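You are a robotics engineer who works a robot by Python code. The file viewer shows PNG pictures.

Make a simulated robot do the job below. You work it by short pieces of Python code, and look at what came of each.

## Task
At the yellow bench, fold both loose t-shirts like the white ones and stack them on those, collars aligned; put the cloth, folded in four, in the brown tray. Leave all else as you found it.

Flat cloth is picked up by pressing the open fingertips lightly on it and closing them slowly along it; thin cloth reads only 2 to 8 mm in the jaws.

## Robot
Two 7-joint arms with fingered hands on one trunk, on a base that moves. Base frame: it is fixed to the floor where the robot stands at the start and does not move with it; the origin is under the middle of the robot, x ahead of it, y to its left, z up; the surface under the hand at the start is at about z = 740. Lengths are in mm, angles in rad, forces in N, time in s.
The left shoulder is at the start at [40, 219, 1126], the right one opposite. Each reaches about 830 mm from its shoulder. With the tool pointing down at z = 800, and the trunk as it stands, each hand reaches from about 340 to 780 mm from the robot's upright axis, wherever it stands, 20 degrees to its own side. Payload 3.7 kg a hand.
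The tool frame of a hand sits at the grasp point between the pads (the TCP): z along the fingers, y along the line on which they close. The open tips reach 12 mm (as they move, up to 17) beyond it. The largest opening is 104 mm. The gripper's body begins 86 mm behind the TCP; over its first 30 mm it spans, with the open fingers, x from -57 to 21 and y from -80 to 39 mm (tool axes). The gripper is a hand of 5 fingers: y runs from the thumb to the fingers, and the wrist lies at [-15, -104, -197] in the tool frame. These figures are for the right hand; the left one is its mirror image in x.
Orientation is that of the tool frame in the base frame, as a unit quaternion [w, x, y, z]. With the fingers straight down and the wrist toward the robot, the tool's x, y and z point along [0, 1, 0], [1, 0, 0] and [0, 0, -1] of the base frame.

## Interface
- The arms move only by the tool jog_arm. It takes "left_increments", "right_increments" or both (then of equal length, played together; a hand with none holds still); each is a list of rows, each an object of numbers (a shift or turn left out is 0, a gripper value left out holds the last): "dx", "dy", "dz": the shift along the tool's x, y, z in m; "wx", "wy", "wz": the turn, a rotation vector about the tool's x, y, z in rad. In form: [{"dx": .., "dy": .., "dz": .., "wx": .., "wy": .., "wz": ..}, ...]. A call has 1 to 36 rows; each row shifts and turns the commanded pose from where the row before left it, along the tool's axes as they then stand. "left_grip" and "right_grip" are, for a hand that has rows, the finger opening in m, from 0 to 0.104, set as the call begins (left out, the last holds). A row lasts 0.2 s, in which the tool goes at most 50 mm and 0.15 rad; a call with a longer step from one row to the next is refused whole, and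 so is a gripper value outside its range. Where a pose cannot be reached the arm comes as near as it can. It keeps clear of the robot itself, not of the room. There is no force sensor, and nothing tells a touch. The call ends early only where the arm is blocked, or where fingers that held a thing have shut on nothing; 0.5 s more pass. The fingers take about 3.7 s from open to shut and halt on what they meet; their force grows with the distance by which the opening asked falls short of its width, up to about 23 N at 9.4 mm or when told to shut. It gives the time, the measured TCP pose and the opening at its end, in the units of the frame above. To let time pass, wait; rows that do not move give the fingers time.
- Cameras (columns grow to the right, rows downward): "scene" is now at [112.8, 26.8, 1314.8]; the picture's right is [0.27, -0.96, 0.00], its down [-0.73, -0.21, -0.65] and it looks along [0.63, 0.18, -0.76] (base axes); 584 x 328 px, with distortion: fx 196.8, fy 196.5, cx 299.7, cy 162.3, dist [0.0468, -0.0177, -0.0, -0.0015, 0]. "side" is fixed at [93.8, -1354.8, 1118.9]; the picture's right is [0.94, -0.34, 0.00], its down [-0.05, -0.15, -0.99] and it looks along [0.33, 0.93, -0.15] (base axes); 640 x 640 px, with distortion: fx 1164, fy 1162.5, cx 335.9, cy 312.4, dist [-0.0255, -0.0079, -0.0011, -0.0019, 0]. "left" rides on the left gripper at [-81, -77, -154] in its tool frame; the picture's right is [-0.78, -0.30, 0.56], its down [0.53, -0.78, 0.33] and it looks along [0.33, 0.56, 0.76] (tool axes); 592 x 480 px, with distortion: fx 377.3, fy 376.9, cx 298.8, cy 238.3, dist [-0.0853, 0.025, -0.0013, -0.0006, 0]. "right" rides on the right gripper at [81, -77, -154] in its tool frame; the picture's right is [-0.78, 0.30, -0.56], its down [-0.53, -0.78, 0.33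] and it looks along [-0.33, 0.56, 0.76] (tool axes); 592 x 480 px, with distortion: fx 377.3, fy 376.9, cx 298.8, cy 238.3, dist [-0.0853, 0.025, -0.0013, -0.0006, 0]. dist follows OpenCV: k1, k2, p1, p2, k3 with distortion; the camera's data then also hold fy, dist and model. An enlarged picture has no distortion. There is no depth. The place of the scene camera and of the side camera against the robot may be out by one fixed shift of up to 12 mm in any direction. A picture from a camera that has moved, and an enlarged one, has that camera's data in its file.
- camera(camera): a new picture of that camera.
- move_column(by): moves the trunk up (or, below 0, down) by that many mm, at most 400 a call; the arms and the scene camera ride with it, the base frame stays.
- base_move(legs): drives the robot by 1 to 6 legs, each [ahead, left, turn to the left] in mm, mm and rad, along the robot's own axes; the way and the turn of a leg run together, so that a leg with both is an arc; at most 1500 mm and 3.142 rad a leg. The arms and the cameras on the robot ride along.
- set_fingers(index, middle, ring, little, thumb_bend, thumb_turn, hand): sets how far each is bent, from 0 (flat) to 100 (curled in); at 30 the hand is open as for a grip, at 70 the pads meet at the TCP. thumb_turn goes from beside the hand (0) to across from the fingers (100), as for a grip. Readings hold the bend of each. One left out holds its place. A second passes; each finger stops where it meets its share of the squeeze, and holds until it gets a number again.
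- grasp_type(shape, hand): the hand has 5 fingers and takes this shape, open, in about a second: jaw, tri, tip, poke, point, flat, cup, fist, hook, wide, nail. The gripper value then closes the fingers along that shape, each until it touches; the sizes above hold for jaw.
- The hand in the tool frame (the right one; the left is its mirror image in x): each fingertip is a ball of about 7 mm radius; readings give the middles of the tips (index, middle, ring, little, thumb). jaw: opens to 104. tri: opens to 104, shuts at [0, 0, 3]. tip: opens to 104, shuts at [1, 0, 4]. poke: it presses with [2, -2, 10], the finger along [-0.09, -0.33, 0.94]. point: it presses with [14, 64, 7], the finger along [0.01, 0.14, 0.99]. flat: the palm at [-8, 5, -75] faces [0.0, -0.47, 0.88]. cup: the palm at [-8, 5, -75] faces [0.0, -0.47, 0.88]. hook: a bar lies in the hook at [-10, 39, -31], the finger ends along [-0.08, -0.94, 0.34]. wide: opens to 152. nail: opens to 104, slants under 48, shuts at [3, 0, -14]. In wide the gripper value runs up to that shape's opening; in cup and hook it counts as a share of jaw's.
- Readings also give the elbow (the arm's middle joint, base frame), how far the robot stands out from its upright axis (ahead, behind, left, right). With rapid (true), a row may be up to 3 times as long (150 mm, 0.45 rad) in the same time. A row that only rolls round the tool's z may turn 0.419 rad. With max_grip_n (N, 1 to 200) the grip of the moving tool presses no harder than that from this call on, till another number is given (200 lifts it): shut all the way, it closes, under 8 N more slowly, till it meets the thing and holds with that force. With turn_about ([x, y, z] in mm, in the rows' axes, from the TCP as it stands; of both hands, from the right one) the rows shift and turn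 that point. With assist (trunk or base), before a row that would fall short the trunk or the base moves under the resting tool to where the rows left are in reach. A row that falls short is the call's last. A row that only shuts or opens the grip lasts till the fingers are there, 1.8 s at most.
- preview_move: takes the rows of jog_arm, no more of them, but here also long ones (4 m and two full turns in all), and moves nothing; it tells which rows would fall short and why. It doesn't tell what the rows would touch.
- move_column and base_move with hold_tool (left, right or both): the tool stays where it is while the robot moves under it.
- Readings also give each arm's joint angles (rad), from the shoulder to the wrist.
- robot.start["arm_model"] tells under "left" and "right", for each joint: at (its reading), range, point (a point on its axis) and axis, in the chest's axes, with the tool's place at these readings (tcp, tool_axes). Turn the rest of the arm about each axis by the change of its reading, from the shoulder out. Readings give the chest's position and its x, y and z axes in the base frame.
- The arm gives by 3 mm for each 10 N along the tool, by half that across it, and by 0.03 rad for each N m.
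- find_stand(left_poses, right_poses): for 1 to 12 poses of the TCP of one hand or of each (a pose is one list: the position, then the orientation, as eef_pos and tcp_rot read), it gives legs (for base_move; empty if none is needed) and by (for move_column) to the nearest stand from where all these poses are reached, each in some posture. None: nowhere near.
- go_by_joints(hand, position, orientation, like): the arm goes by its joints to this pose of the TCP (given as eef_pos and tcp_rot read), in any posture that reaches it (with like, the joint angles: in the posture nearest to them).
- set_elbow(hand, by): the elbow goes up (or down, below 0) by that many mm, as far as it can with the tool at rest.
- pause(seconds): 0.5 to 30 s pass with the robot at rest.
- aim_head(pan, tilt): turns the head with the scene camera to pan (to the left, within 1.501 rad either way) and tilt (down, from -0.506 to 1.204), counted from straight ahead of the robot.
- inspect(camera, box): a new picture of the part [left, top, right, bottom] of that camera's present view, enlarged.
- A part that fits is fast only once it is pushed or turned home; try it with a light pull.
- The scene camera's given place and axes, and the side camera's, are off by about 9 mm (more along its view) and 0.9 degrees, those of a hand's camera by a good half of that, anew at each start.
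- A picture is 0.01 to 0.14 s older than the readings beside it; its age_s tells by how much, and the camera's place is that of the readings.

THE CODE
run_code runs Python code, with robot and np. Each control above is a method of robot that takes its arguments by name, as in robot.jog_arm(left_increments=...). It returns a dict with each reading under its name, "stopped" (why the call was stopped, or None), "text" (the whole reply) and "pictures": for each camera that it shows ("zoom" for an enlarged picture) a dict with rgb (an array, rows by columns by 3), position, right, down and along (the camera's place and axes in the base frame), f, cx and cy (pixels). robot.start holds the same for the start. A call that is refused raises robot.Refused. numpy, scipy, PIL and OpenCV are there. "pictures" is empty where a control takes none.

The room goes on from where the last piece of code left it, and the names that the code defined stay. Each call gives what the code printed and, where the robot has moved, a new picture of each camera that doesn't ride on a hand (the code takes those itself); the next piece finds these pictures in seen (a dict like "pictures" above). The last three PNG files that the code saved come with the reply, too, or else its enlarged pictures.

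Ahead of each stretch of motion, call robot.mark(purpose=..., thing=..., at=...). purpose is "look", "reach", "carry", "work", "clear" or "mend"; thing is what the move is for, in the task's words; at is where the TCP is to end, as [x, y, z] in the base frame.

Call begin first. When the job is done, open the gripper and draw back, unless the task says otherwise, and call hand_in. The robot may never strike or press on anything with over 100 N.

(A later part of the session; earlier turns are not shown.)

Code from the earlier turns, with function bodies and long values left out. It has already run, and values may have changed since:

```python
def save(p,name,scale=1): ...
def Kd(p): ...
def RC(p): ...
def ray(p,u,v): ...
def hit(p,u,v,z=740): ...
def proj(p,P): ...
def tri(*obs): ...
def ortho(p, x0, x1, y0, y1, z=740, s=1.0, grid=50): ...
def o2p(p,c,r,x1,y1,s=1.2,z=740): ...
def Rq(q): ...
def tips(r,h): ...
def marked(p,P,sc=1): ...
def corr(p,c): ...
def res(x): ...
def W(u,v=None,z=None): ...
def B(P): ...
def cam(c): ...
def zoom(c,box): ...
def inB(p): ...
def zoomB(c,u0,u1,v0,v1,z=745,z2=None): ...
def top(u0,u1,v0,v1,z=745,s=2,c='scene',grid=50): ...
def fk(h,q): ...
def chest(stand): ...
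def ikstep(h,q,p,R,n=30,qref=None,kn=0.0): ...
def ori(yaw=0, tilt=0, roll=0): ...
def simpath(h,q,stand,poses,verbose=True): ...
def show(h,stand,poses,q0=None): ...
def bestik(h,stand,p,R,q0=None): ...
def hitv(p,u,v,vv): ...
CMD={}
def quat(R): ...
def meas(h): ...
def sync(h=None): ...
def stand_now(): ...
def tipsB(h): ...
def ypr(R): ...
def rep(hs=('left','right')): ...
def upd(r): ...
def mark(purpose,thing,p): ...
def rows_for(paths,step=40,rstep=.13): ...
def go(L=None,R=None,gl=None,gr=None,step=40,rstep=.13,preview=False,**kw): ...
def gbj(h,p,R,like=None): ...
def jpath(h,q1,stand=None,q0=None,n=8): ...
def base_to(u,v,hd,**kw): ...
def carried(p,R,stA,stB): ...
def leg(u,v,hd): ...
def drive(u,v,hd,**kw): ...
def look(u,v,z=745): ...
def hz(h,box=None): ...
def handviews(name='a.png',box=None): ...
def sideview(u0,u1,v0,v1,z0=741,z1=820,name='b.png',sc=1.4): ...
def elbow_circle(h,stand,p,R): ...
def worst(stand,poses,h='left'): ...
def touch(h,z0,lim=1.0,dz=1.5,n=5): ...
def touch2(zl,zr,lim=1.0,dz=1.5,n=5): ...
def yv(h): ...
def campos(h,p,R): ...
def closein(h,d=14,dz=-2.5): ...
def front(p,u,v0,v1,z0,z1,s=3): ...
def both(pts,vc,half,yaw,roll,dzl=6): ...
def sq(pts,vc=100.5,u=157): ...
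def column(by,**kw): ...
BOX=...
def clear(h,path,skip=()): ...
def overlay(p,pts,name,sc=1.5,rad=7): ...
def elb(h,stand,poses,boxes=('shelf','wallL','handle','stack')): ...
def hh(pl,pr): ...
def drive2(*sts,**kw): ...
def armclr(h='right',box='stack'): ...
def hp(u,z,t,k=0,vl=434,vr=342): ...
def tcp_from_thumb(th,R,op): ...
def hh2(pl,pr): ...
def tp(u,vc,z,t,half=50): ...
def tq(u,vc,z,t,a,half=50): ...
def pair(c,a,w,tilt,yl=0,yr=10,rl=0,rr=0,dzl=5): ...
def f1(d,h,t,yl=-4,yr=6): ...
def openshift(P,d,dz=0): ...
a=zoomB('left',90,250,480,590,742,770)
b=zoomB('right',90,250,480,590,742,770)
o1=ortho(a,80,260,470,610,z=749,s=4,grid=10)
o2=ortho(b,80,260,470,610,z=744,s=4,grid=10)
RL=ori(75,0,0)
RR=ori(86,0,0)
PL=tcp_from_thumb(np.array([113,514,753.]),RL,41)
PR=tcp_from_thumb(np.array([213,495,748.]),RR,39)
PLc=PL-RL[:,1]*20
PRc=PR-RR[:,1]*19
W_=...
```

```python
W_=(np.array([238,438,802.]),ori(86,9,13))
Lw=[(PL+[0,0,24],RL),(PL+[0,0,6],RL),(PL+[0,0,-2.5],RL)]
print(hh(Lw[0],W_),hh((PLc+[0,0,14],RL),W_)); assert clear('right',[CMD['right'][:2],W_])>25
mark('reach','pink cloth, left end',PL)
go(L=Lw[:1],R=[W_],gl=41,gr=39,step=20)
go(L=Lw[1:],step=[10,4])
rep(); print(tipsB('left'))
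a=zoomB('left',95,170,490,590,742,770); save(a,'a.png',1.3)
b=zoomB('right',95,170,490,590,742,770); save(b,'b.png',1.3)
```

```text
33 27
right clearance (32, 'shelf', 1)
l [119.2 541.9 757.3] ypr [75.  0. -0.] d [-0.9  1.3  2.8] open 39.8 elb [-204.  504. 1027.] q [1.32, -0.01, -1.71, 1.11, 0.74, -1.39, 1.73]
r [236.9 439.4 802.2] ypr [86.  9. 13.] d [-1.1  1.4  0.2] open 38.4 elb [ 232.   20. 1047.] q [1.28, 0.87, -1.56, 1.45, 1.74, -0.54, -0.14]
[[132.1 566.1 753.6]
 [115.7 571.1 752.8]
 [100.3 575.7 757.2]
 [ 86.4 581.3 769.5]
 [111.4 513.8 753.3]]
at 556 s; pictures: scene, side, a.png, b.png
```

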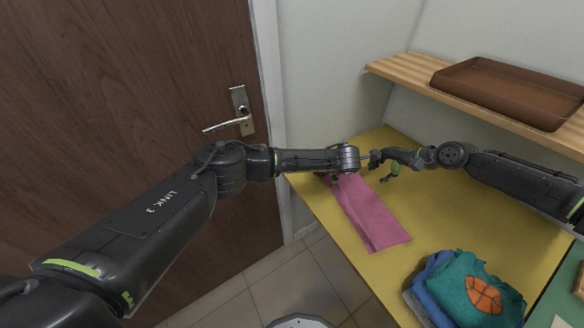

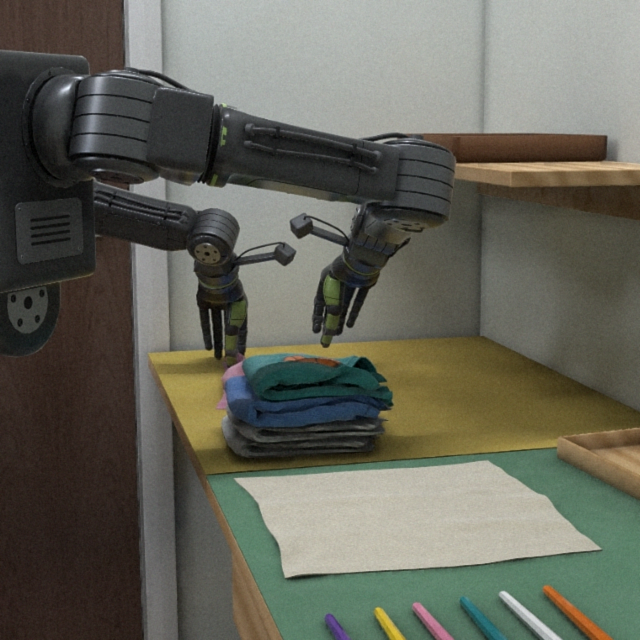

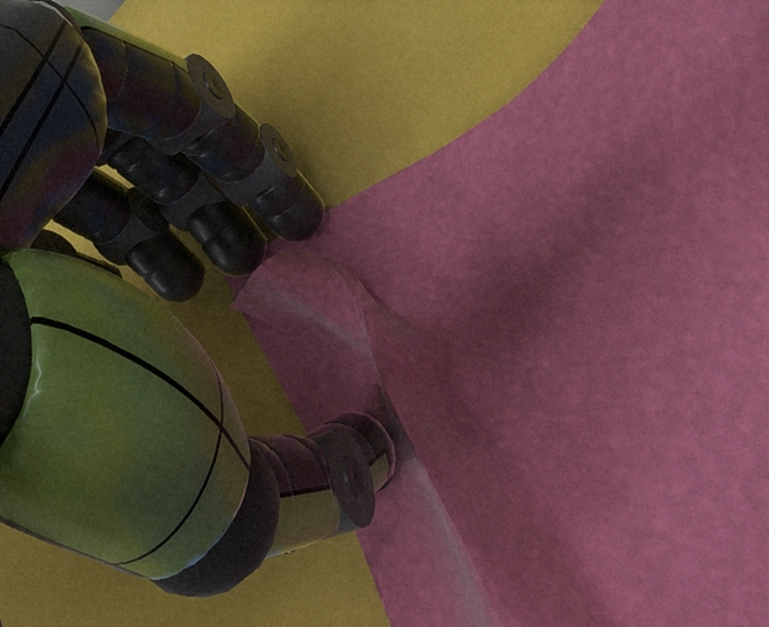

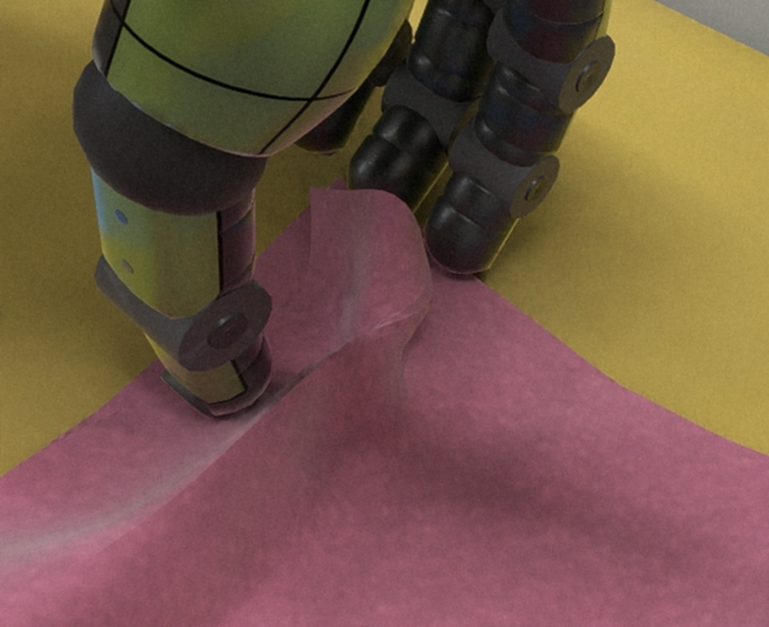

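```python
Rc=ori(75,-0.8,0)
pc=CMD['left'][0].copy(); tgt=pc-RL[:,1]*19
try:
    go(L=[(pc-RL[:,1]*2.5,Rc),(tgt+[0,0,0.4],Rc)],gl=0,step=[3,2.6],max_grip_n=12)
except Exception as e: print('ERR',e)
rep(); print(tipsB('left'))
a=zoomB('left',95,170,480,570,742,780); save(a,'a.png',1.3)
b=zoomB('right',95,170,480,570,742,780); save(b,'b.png',1.3)
```

```text
l [115.3 524.2 758.3] ypr [75. -0. -0.] d [0.1 1.9 3.4] open 0.0 elb [-204.  504. 1026.] q [1.31, -0.01, -1.71, 1.16, 0.74, -1.43, 1.76]
r [236.8 439.6 802.2] ypr [86.  9. 13.] d [-1.2  1.6  0.2] open 38.4 elb [ 232.   20. 1046.] q [1.28, 0.87, -1.56, 1.45, 1.74, -0.54, -0.14]
[[123.1 527.1 753.7]
 [104.4 530.6 753.1]
 [ 89.6 534.5 758.4]
 [ 75.3 537.7 770.4]
 [112.6 514.1 754.9]]
at 558 s; pictures: scene, side, a.png, b.png
```

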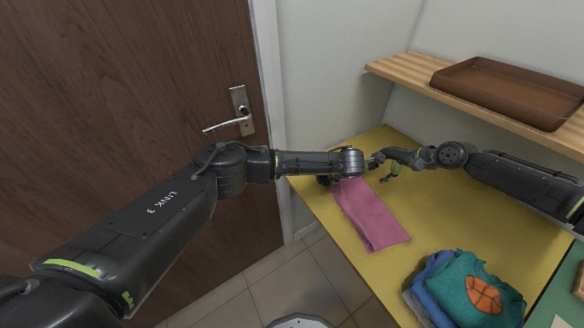

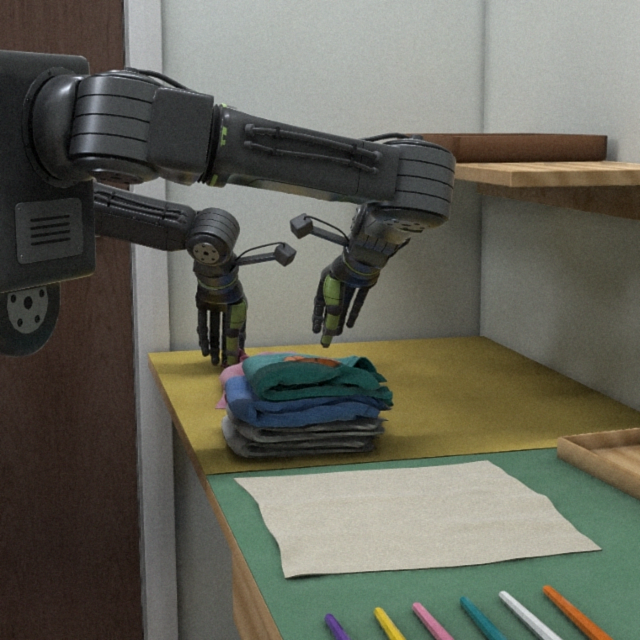

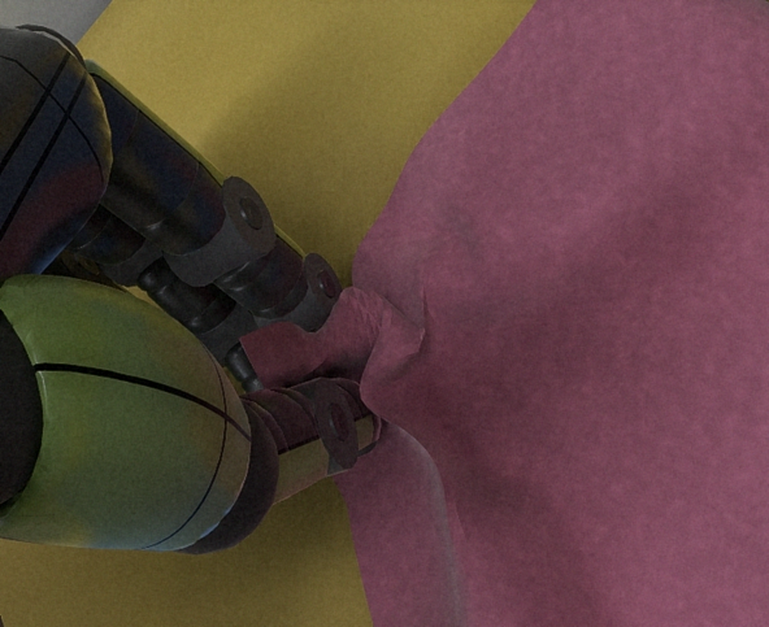

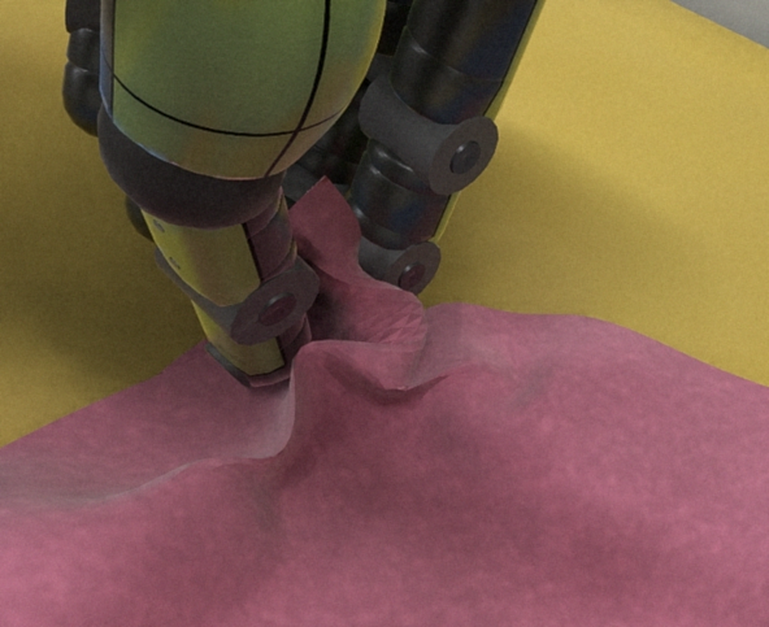

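```python
LH=(np.array([113,524,773.]),ori(65,0,-34))
RA=(PR+[0,0,22],RR)
from scipy.spatial.transform import Rotation as Rot, Slerp
def interp(A,B_,t):
    sl=Slerp([0,1],Rot.from_matrix([A[1],B_[1]])); return (A[0]*(1-t)+B_[0]*t, sl(t).as_matrix())
Lm=(np.array([114,524,771.]),ori(70,0,-20)); Rm=interp(CMD['right'][:2],RA,0.35)
print([hh(interp(CMD['left'][:2],Lm,t),interp(CMD['right'][:2],Rm,t)) for t in (0,.5,1)],[hh(interp(Lm,LH,t),interp(Rm,RA,t)) for t in (.25,.5,.75,1)],hh(LH,(PR,RR)))
print(clear('left',[Lm,LH]),clear('right',[CMD['right'][:2],Rm,RA]),worst(stand_now(),[Lm,LH]),elb('left',stand_now(),[Lm,LH]))
go(L=[Lm,LH],R=[Rm,RA],step=20,preview=True)
```

```text
[31, 21, 20] [13, 7, 5, 5] 14
left clearance (30, 'bench', 0)
right clearance (32, 'shelf', 0)
30 32 [(551, 478), (570, 460)] [('handle', 104, 478), ('handle', 106, 460)]
6 rows: every row is in reach
at 558 s; pictures: scene, side
```

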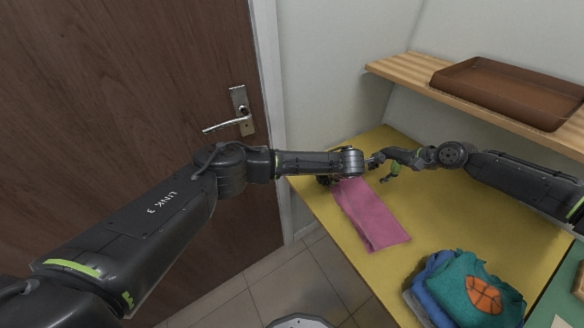

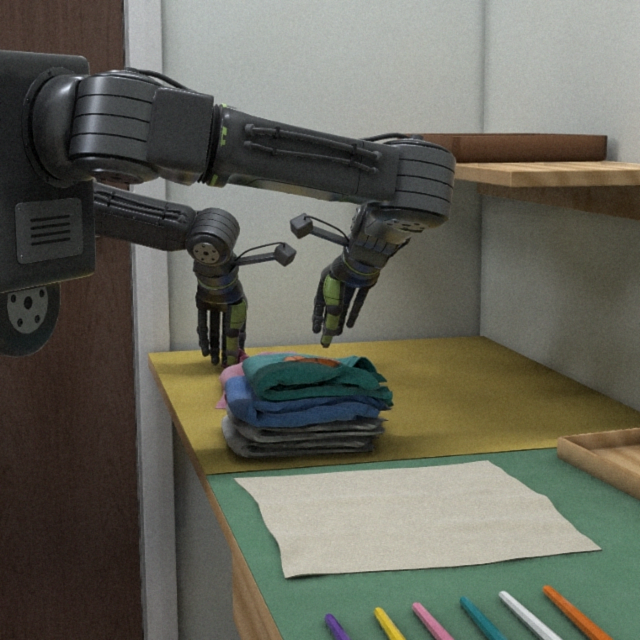

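```python
mark('reach','pink cloth, left end',PR)
go(L=[Lm,LH],R=[Rm,RA],step=20)
rep(); print(tipsB('right'), armclr())
a=zoomB('left',95,250,470,570,742,780); save(a,'a.png',1.3)
b=zoomB('right',100,250,470,570,742,780); save(b,'b.png',1.3)
o1=ortho(a,80,260,470,590,z=751,s=4,grid=10); o2=ortho(b,80,260,470,590,z=746,s=4,grid=10)
sv=sideview(80,260,500,560,741,800,name='d.png')
save(np.hstack([o1,o2]),'c.png'); save(np.hstack([a['rgb'],b['rgb']]),'a.png',1.3)
```

```text
l [111.3 525.  772.2] ypr [ 65.  -0. -34.] d [-1.7  1.  -0.8] open 0.0 elb [-319.  564.  997.] q [1.19, 0.39, -1.65, 1.58, 0.4, -0.91, 2.07]
r [214.2 523.8 774.2] ypr [86. -0. -0.] d [-0.7  2.4  0.2] open 38.4 elb [ 206.  136. 1058.] q [1.4, 0.5, -1.74, 1.2, 1.42, -0.64, 0.16]
[[209.8 549.9 769.9]
 [226.8 549.3 770.4]
 [243.7 549.5 772.9]
 [259.4 549.2 786.5]
 [212.2 496.9 771.5]] 187
at 560 s; pictures: scene, side, d.png, c.png, a.png
```

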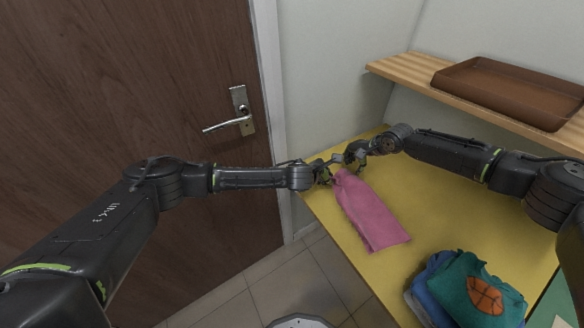

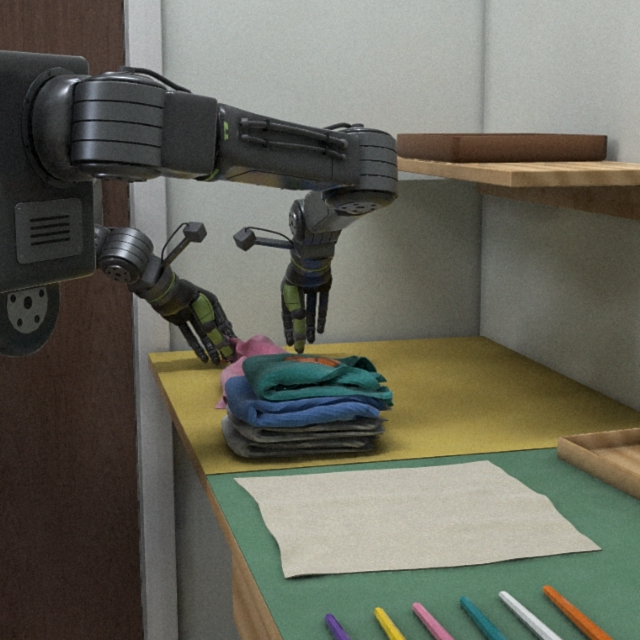

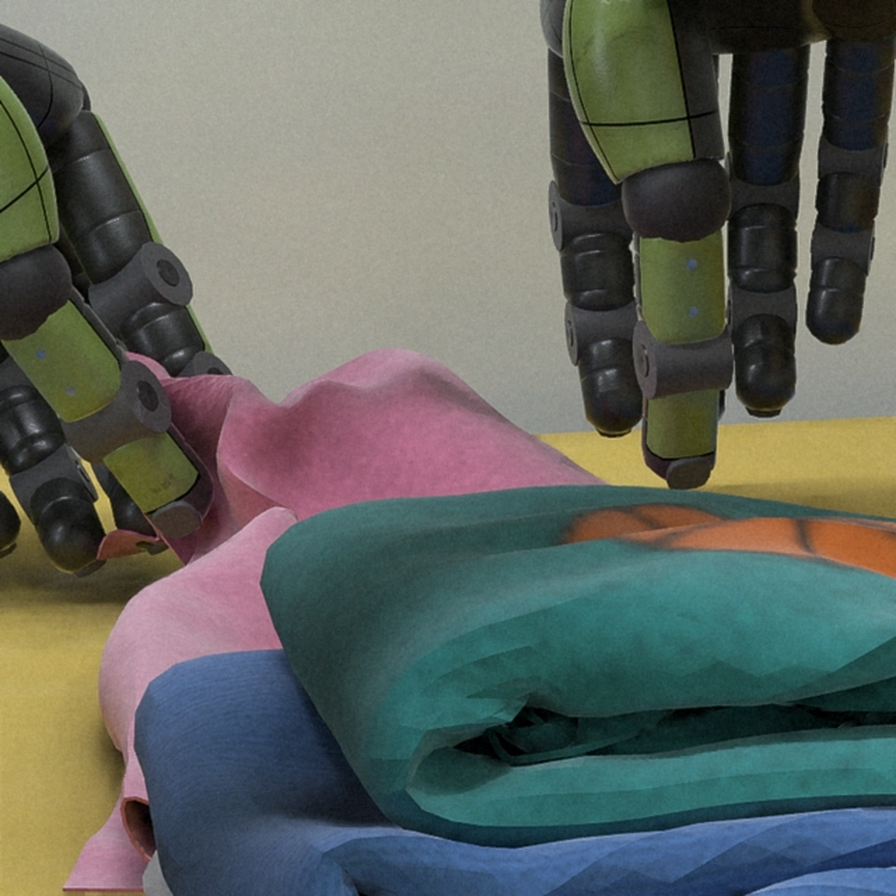

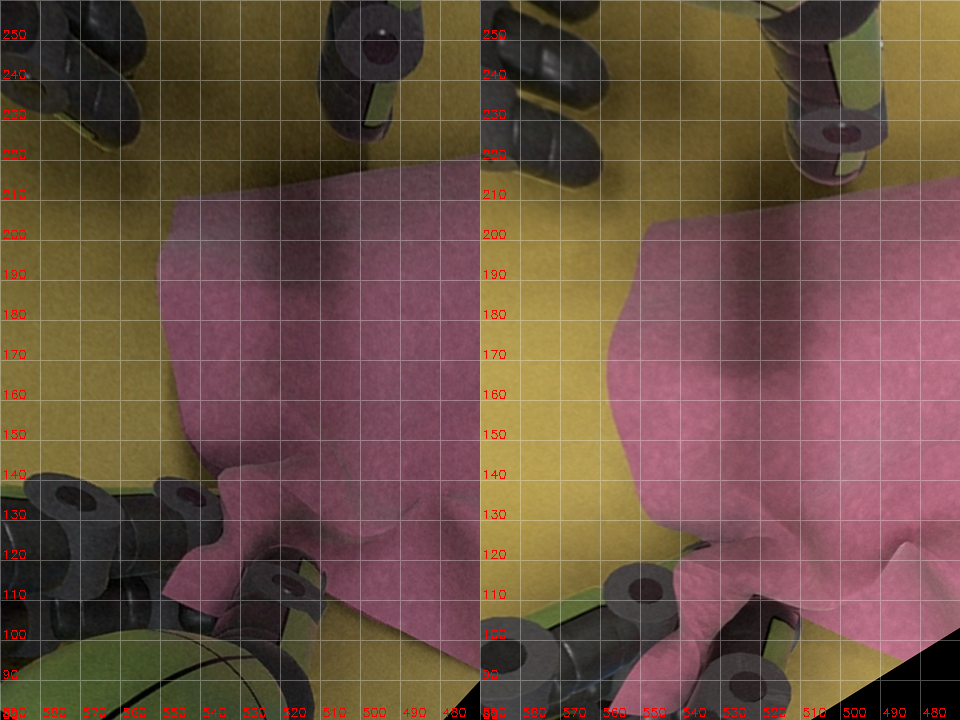

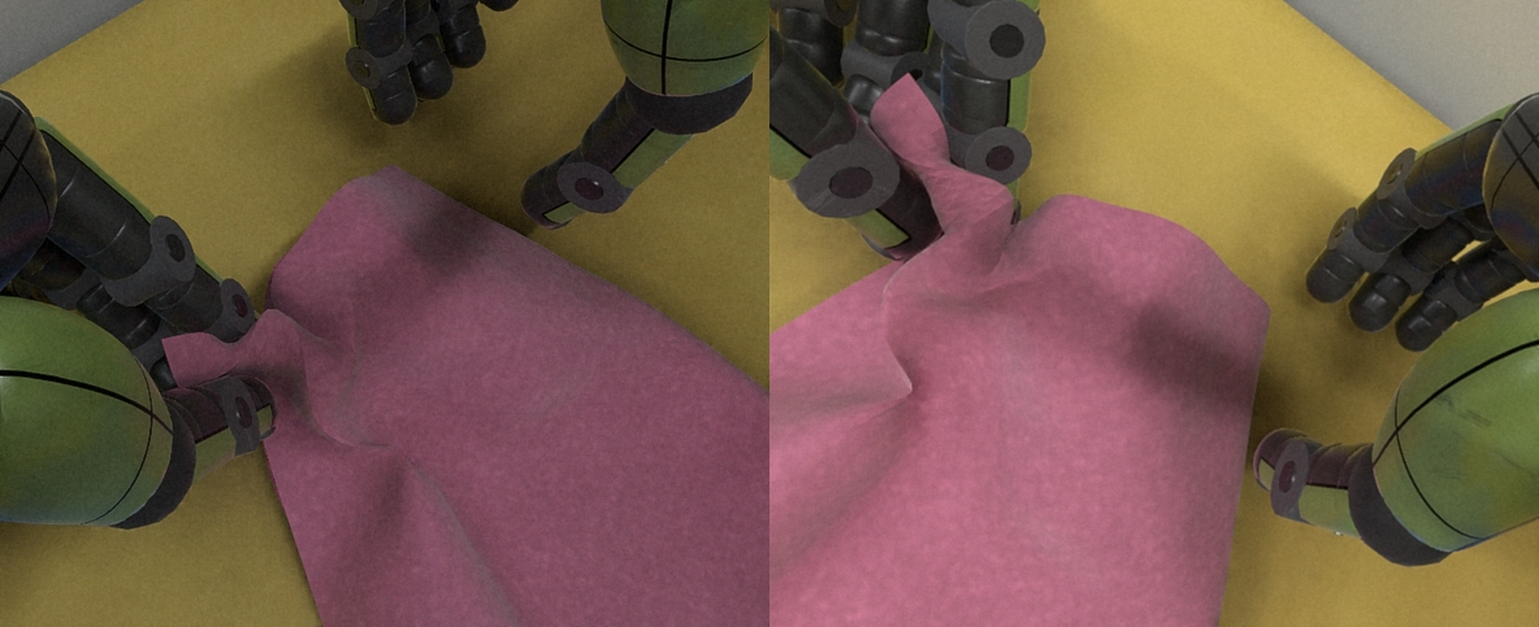

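```python
print(tri((a,391/1.3,167/1.3),(b,1270/1.3-592,312/1.3)))
print(hit(b,1270/1.3-592,312/1.3,748),hit(b,1243/1.3-592,470/1.3,748))
for yr,rr in [(90,0),(95,0),(100,0),(95,3)]:
    RR=ori(yr,0,rr); PR=tcp_from_thumb(np.array([197,499,748.]),RR,41); PR[2]=752
    print(yr,np.round(PR),hh(CMD['left'][:2],(PR,RR)),hh(CMD['left'][:2],(PR+[0,0,15],RR)),hh(CMD['left'][:2],(PR-RR[:,1]*19,RR)))
```

```text
(array([196.6, 537.3, 766.1]), [np.float64(1.500507356191967), np.float64(1.5005073561917683)])
[203.4 545.3 748. ] [210.9 495.7 748. ]
90 [197. 526. 752.] 3 -4 9
95 [195. 526. 752.] 9 2 17
100 [192. 526. 752.] 15 8 25
95 [195. 526. 752.] 13 7 21
at 560 s; pictures: none, as the robot has not moved
```

```python
RR=ori(97,0,0); PR=tcp_from_thumb(np.array([198,497.5,748.]),RR,41); PR[2]=752
mark('reach','pink cloth, left end',PR)
go(R=[(PR+[2,0,10],RR),(PR+[0,0,-2.5],RR)],gr=41,step=[10,4])
rep(); print(tipsB('right'))
a=zoomB('left',130,240,470,570,742,780); b=zoomB('right',130,240,470,570,742,780)
save(np.hstack([a['rgb'],b['rgb']]),'a.png',1.4)
```

```text
l [111.1 525.4 772.3] ypr [ 65.  -0. -34.] d [-1.9  1.4 -0.7] open 0.0 elb [-319.  564.  997.] q [1.19, 0.39, -1.65, 1.58, 0.4, -0.91, 2.07]
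r [193.3 527.6 750.7] ypr [97. -0.  0.] d [-1.3  2.8  1.2] open 40.9 elb [ 197.  144. 1035.] q [1.32, 0.46, -1.67, 1.12, 1.58, -0.65, -0.2]
[[183.7 553.4 746.2]
 [200.8 555.6 746.7]
 [216.7 558.1 749.3]
 [232.8 563.1 763.2]
 [196.7 499.9 747.2]]
at 562 s; pictures: scene, side, a.png
```

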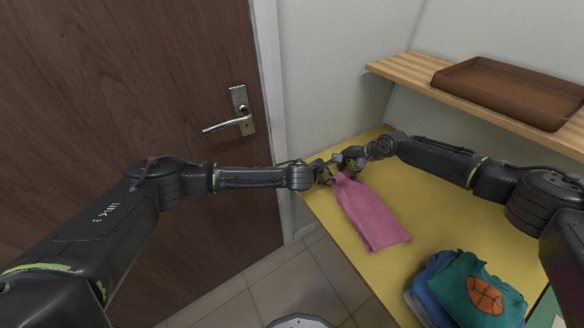

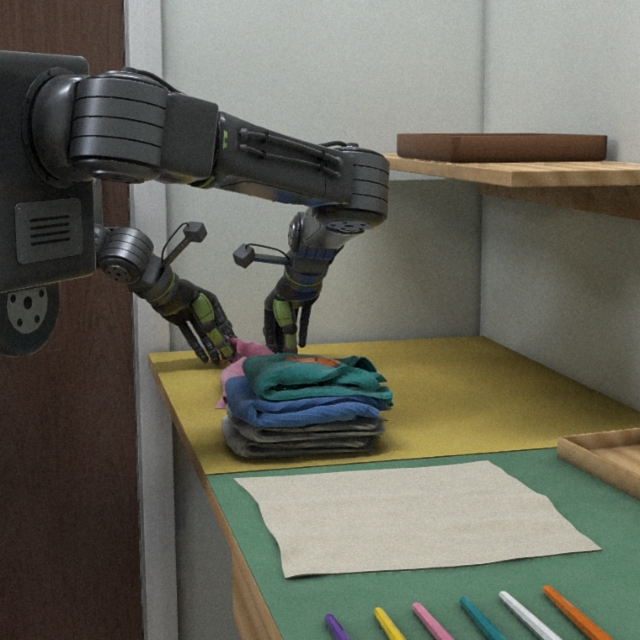

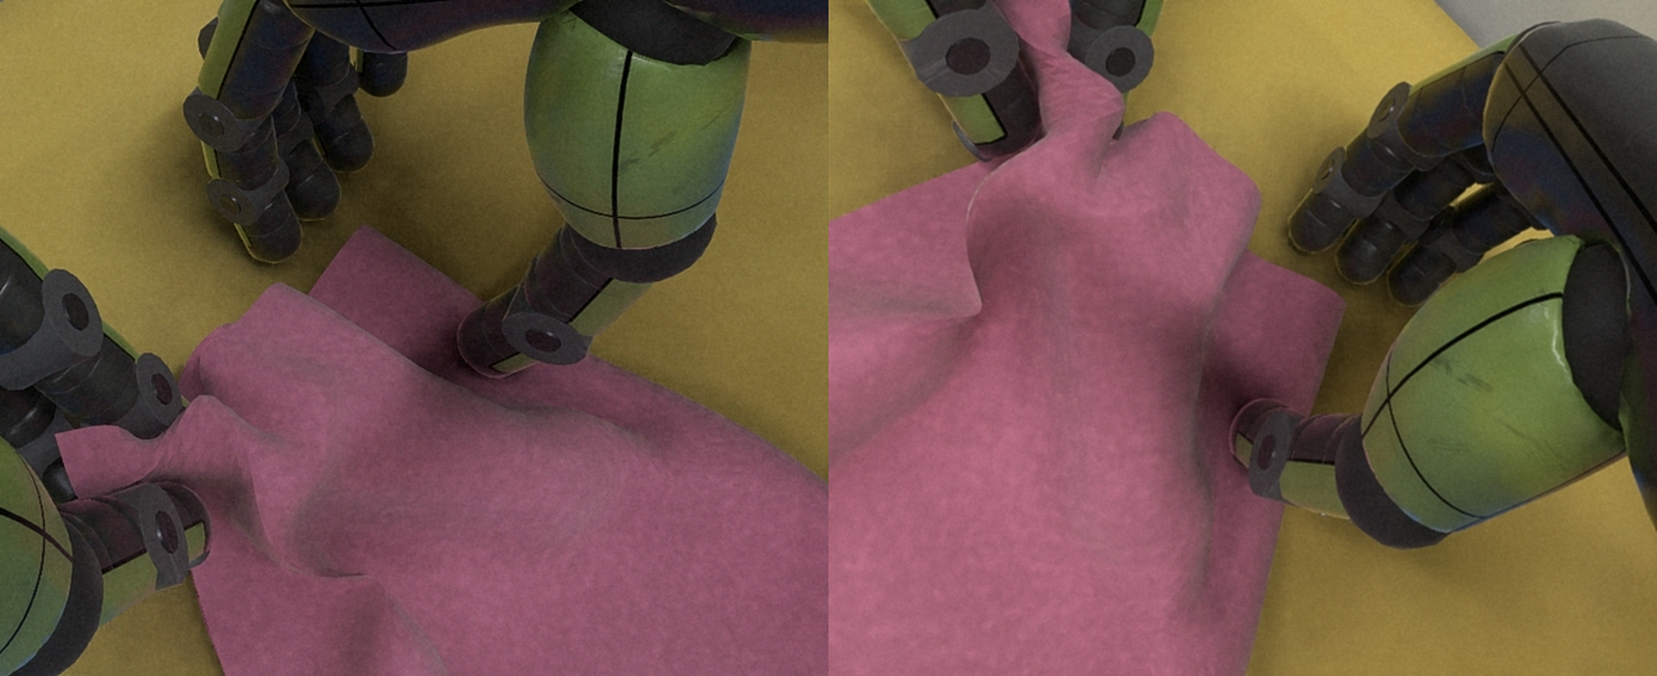

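```python
Rc=ori(97,-0.5,0)
pc=CMD['right'][0].copy()+[0,0,-1.6]
try:
    go(R=[(pc-RR[:,1]*2.5,Rc),(pc-RR[:,1]*20+[0,0,0.4],Rc)],gr=0,step=[3,2.6],max_grip_n=12)
except Exception as e: print('ERR',e)
rep(); print(tipsB('right'))
a=zoomB('left',130,240,470,560,742,780); b=zoomB('right',130,240,470,560,742,780)
save(np.hstack([a['rgb'],b['rgb']]),'a.png',1.4)
```

```text
l [111.  525.4 772.7] ypr [ 65.  -0. -34.] d [-2.   1.4 -0.3] open 0.0 elb [-319.  564.  997.] q [1.19, 0.39, -1.65, 1.58, 0.41, -0.91, 2.07]
r [195.2 510.2 752. ] ypr [97. -0. -0.] d [-1.9  5.2  3.7] open 0.0 elb [ 205.  128. 1038.] q [1.32, 0.52, -1.68, 1.2, 1.55, -0.65, -0.17]
[[188.9 514.3 746.2]
 [206.2 513.2 746. ]
 [221.4 512.5 751.1]
 [238.4 517.6 764.2]
 [196.6 500.2 747. ]]
at 564 s; pictures: scene, side, a.png
```

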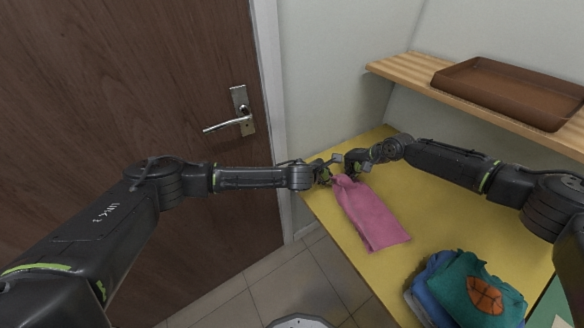

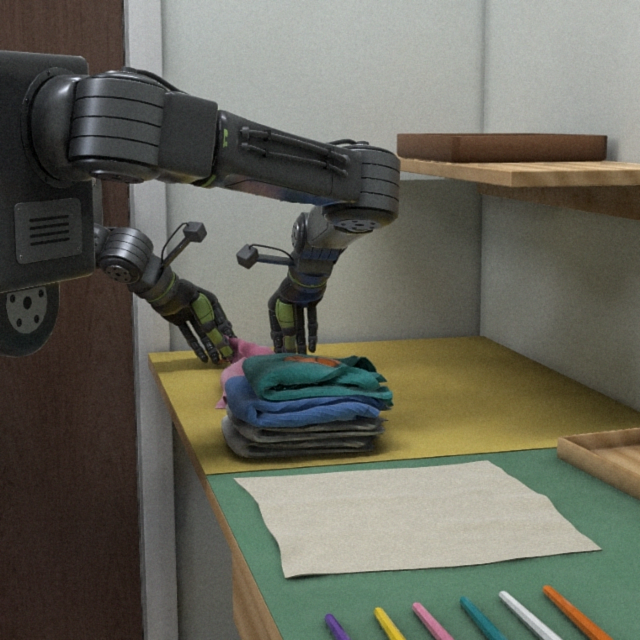

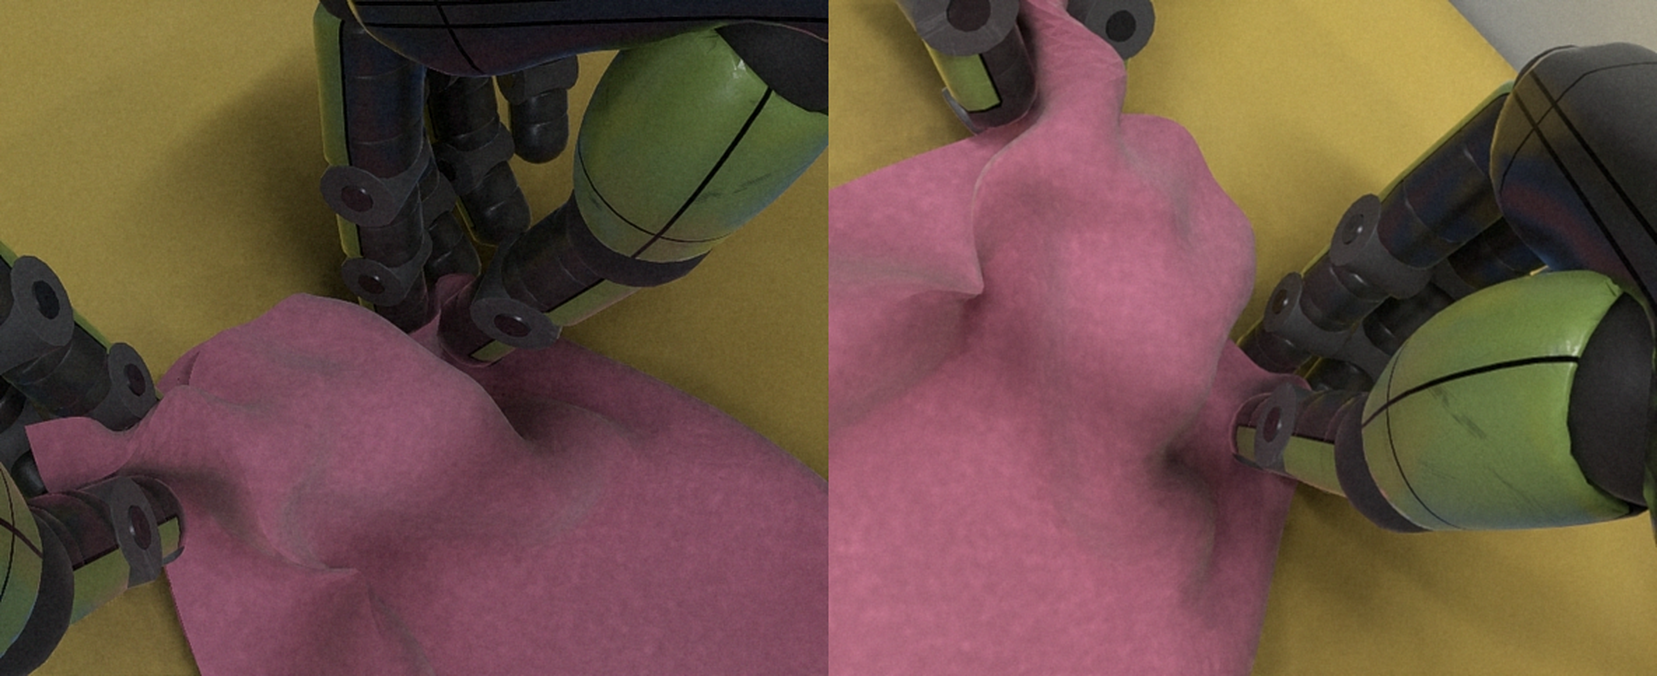

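```python
def pair2(c,yaw,tilt,w=108,rho=12,psi=20,dzl=4,dt=0):
    c=np.array(c,float); R0_=ori(yaw,tilt,0); l=R0_[:,0]
    RLh=ori(yaw,tilt+dt,0)@Rot.from_euler('y',-rho,degrees=True).as_matrix()@Rot.from_euler('z',psi,degrees=True).as_matrix()
    RRh=ori(yaw,tilt-dt,0)@Rot.from_euler('y',rho,degrees=True).as_matrix()@Rot.from_euler('z',-psi,degrees=True).as_matrix()
    return (c+l*w/2+[0,0,dzl],RLh),(c-l*w/2,RRh)
def wrist(h,P):
    return P[0]+P[1]@np.array([15 if h=='left' else -15,-104,-197])
P=pair2((0,0,0),0,0); print(np.round(wrist('left',P[0])),np.round(wrist('right',P[1])), np.round(ori(0,0,0),2))
for rho in (0,5,8,11,14,18):
    print(rho,[hh(*pair2((0,0,0),0,0,108,rho,psi,0)) for psi in (0,10,15,20,25,30,35)])
print(BOX)
```

```text
[-93. 144. 186.] [ -93. -144.  182.] [[ 0.  1.  0.]
 [ 1.  0.  0.]
 [ 0.  0. -1.]]
0 [-39, -39, -55, -56, -38, -19, 0]
5 [-37, -61, -45, -28, -11, 8, 27]
8 [-54, -45, -29, -12, 6, 24, 39]
11 [-56, -28, -12, 5, 23, 41, 48]
14 [-39, -10, 5, 22, 39, 57, 57]
18 [-15, 13, 28, 44, 61, 74, 68]
{'shelf': ([346, 3, 1047], [590, 700, 1066]), 'tray': ([354, 214, 1066], [567, 464, 1097]), 'wallL': ([-900, 700, 0], [700, 800, 2000]), 'wallB': ([588, -900, 0], [700, 800, 2000]), 'stack': ([35, 12, 741], [232, 192, 846]), 'handle': ([-225, 648, 990], [-70, 713, 1030]), 'wtray': ([385, -420, 741], [490, -25, 785])}
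at 564 s; pictures: none, as the robot has not moved
```

```python
def P2(c,yaw,tilt,w=108,**k): return pair2(c,yaw,tilt,w,k.pop('rho',12.5),k.pop('psi',19),**k)
res=[]
for yaw in (0,8):
  K=[P2((532,339,1375),yaw,72),P2((372,339-22*(yaw>0),1168),yaw,55),P2((495,339,1088),yaw,32)]
  for u in (-240,-220,-200,-180):
    for v in (20,50,80,110):
        for hd in (8,14,20,26):
            st=(u,v,hd,1233)
            wl=worst(st,[k[0] for k in K]); wr=worst(st,[k[1] for k in K],h='right')
            res.append((max(max(x[1] for x in wl),max(x[1] for x in wr)),max(x[0] for x in wl),min(x[1] for x in wr),yaw,st))
res=[r for r in res if r[0]<=585]
res.sort(key=lambda r:r[1]); 
for r in res[:14]: print(r)
```

```text
(584, 540, 415, 8, (-180, 20, 20, 1233))
(576, 548, 436, 8, (-180, 20, 14, 1233))
(573, 566, 392, 8, (-180, 50, 20, 1233))
(574, 569, 428, 8, (-200, 50, 14, 1233))
(558, 575, 414, 8, (-180, 50, 14, 1233))
(578, 576, 437, 0, (-180, 50, 14, 1233))
(580, 580, 435, 8, (-180, 50, 8, 1233))
(579, 582, 457, 0, (-180, 50, 8, 1233))
(583, 583, 385, 8, (-200, 80, 20, 1233))
(580, 586, 422, 8, (-220, 80, 14, 1233))
(564, 590, 370, 8, (-180, 80, 20, 1233))
(561, 593, 407, 8, (-200, 80, 14, 1233))
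(542, 599, 392, 8, (-180, 80, 14, 1233))
(580, 600, 327, 8, (-180, 110, 26, 1233))
at 564 s; pictures: none, as the robot has not moved
```

```python
W1=P2((138,503,805),78,8,104); W2=P2((128,508,900),70,28,106); W3=P2((120,530,1050),57,52,106); W4=P2((110,555,1250),46,72,106)
Ws=[W1,W2,W3,W4]
Lc,Rc_=CMD['left'][:2],CMD['right'][:2]
print([hh(interp(Lc,W1[0],t),interp(Rc_,W1[1],t)) for t in (0,.25,.5,.75,1)],[hh(*w) for w in Ws])
st=stand_now()
print(clear('left',[Lc]+[w[0] for w in Ws]),clear('right',[Rc_]+[w[1] for w in Ws]))
print(worst(st,[w[0] for w in Ws]),elb('left',st,[w[0] for w in Ws]),worst(st,[w[1] for w in Ws],h='right'),elb('right',st,[w[1] for w in Ws],boxes=('shelf','tray')))
go(L=[w[0] for w in Ws],R=[w[1] for w in Ws],step=[14,30,35,35],preview=True)
```

```text
[23, 16, 11, 7, 6] [6, 8, 8, 8]
left clearance (32, 'bench', 0)
right clearance (22, 'bench', 0)
32 22
[(560, 434), (574, 381), (595, 344), (600, 379)] [('handle', 102, 434), ('handle', 107, 381), ('wallL', 105, 344), ('wallL', 100, 379)] [(314, 503), (321, 420), (310, 349), (303, 359)] [('shelf', 118, 503), ('shelf', 108, 420), ('shelf', 108, 349), ('shelf', 122, 359)]
20 rows: every row is in reach
at 564 s; pictures: scene, side
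```

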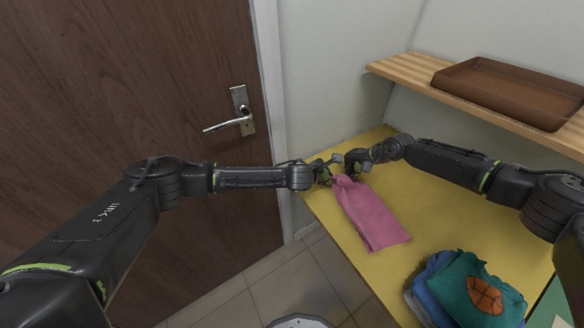

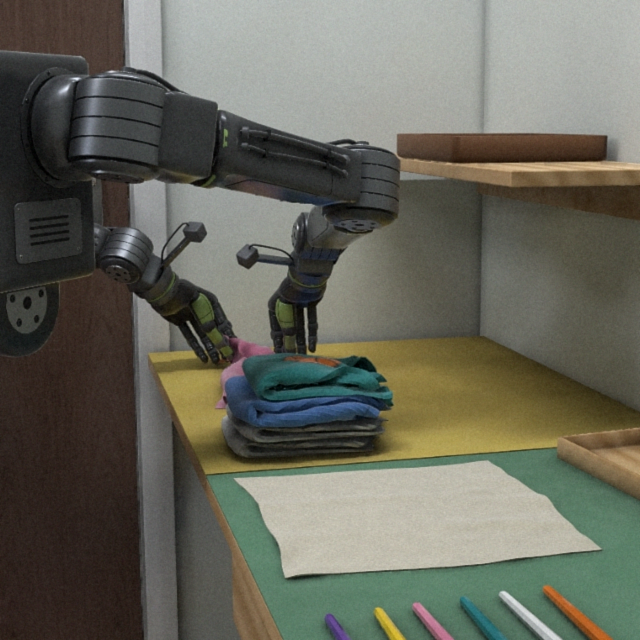

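```python
mark('carry','pink cloth',W1[0][0])
go(L=[W1[0]],R=[W1[1]],step=12)
rep()
handviews('a.png')
sideview(60,240,470,540,741,850,name='b.png')
s=zoomB('scene',40,260,240,560,741,830); save(s,'c.png',1.6)
```

```text
l [ 86.2 514.4 808.1] ypr [57. 12. -9.] d [-0.9  0.6 -0.9] open 0.0 elb [-276.  561. 1046.] q [1.38, 0.28, -1.77, 1.71, 0.46, -1.34, 1.87]
r [187.8 494.4 805. ] ypr [99. 12.  9.] d [-1.1  2.2  0. ] open 0.0 elb [ 222.   73. 1034.] q [1.26, 0.7, -1.52, 1.35, 1.8, -0.58, -0.36]
at 566 s; pictures: scene, side, a.png, b.png, c.png
```

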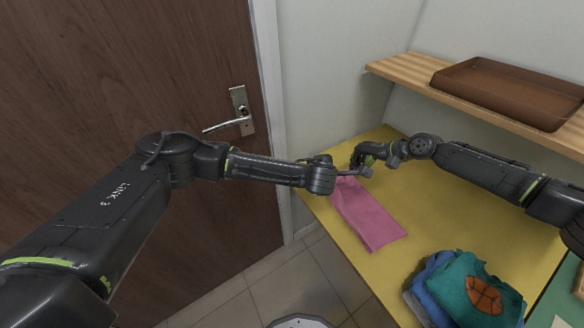

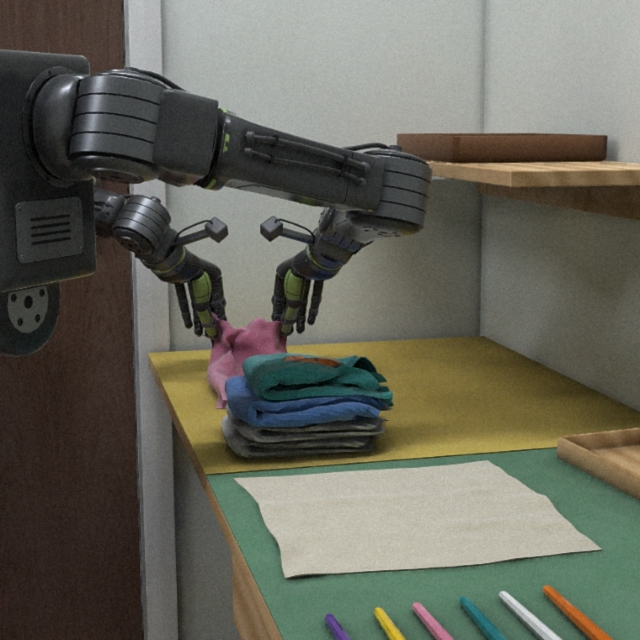

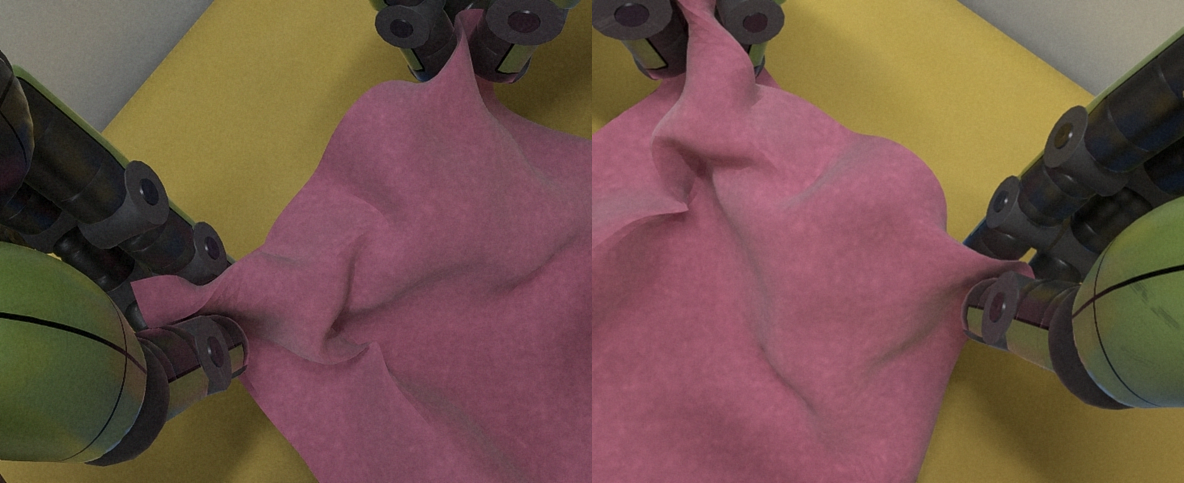

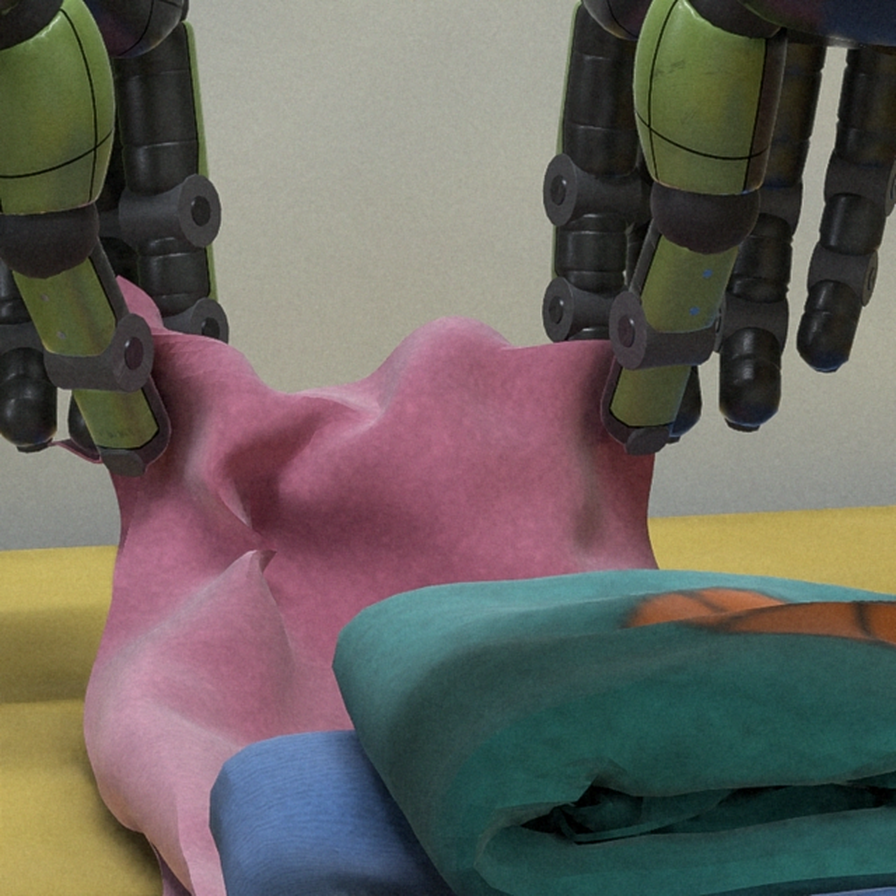

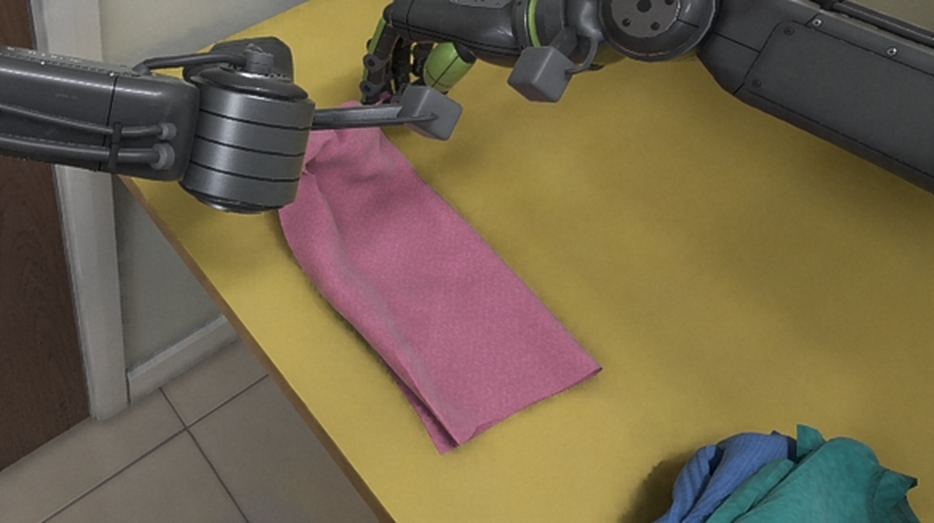

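```python
W2=P2((128,505,900),70,28,110); W3=P2((120,525,1050),57,52,111); W4=P2((112,545,1252),46,72,111)
Ws=[W2,W3,W4]
assert clear('left',[w[0] for w in Ws])>30 and clear('right',[w[1] for w in Ws])>30
mark('carry','pink cloth',W4[0][0])
go(L=[w[0] for w in Ws],R=[w[1] for w in Ws],step=[28,32,32])
rep()
column(1233-stand_now()[3]-1)
sync(); rep(); print(stand_now())
s=cam('scene'); save(s,'c.png',1.6)
handviews('a.png')
sideview(0,240,490,600,1080,1400,name='b.png')
```

```text
left clearance (101, 'wallL', 2)
right clearance (56, 'shelf', 0)
l [  70.1  585.1 1254.7] ypr [28. 72. 14.] d [-2.   1.5 -1.3] open 0.0 elb [-418.  581. 1218.] q [2.03, 0.7, -1.74, 1.96, -0.08, -0.81, 1.64]
r [ 149.2  510.  1252.1] ypr [ 64.  72. -14.] d [-2.7  3.6  0.1] open 0.0 elb [ 218.  105. 1057.] q [1.33, 0.59, -0.87, 2.05, 0.06, -1.01, 0.8]
stand [-271.1  116.2   50.4 1232.8] None
l [  70.2  585.4 1377.3] ypr [28. 72. 14.] d [0. 0. 0.] open 0.0 elb [-419.  582. 1341.] q [2.02, 0.71, -1.73, 1.97, -0.08, -0.82, 1.63]
r [ 149.6  510.9 1374.7] ypr [ 64.  72. -14.] d [0. 0. 0.] open 0.0 elb [ 218.  105. 1180.] q [1.33, 0.6, -0.87, 2.06, 0.06, -1.01, 0.8]
(np.float64(-271.09656686587005), np.float64(116.16008660447605), np.float64(50.43033784874366), np.float64(1232.8))
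at 572 s; pictures: scene, side, c.png, a.png, b.png
```

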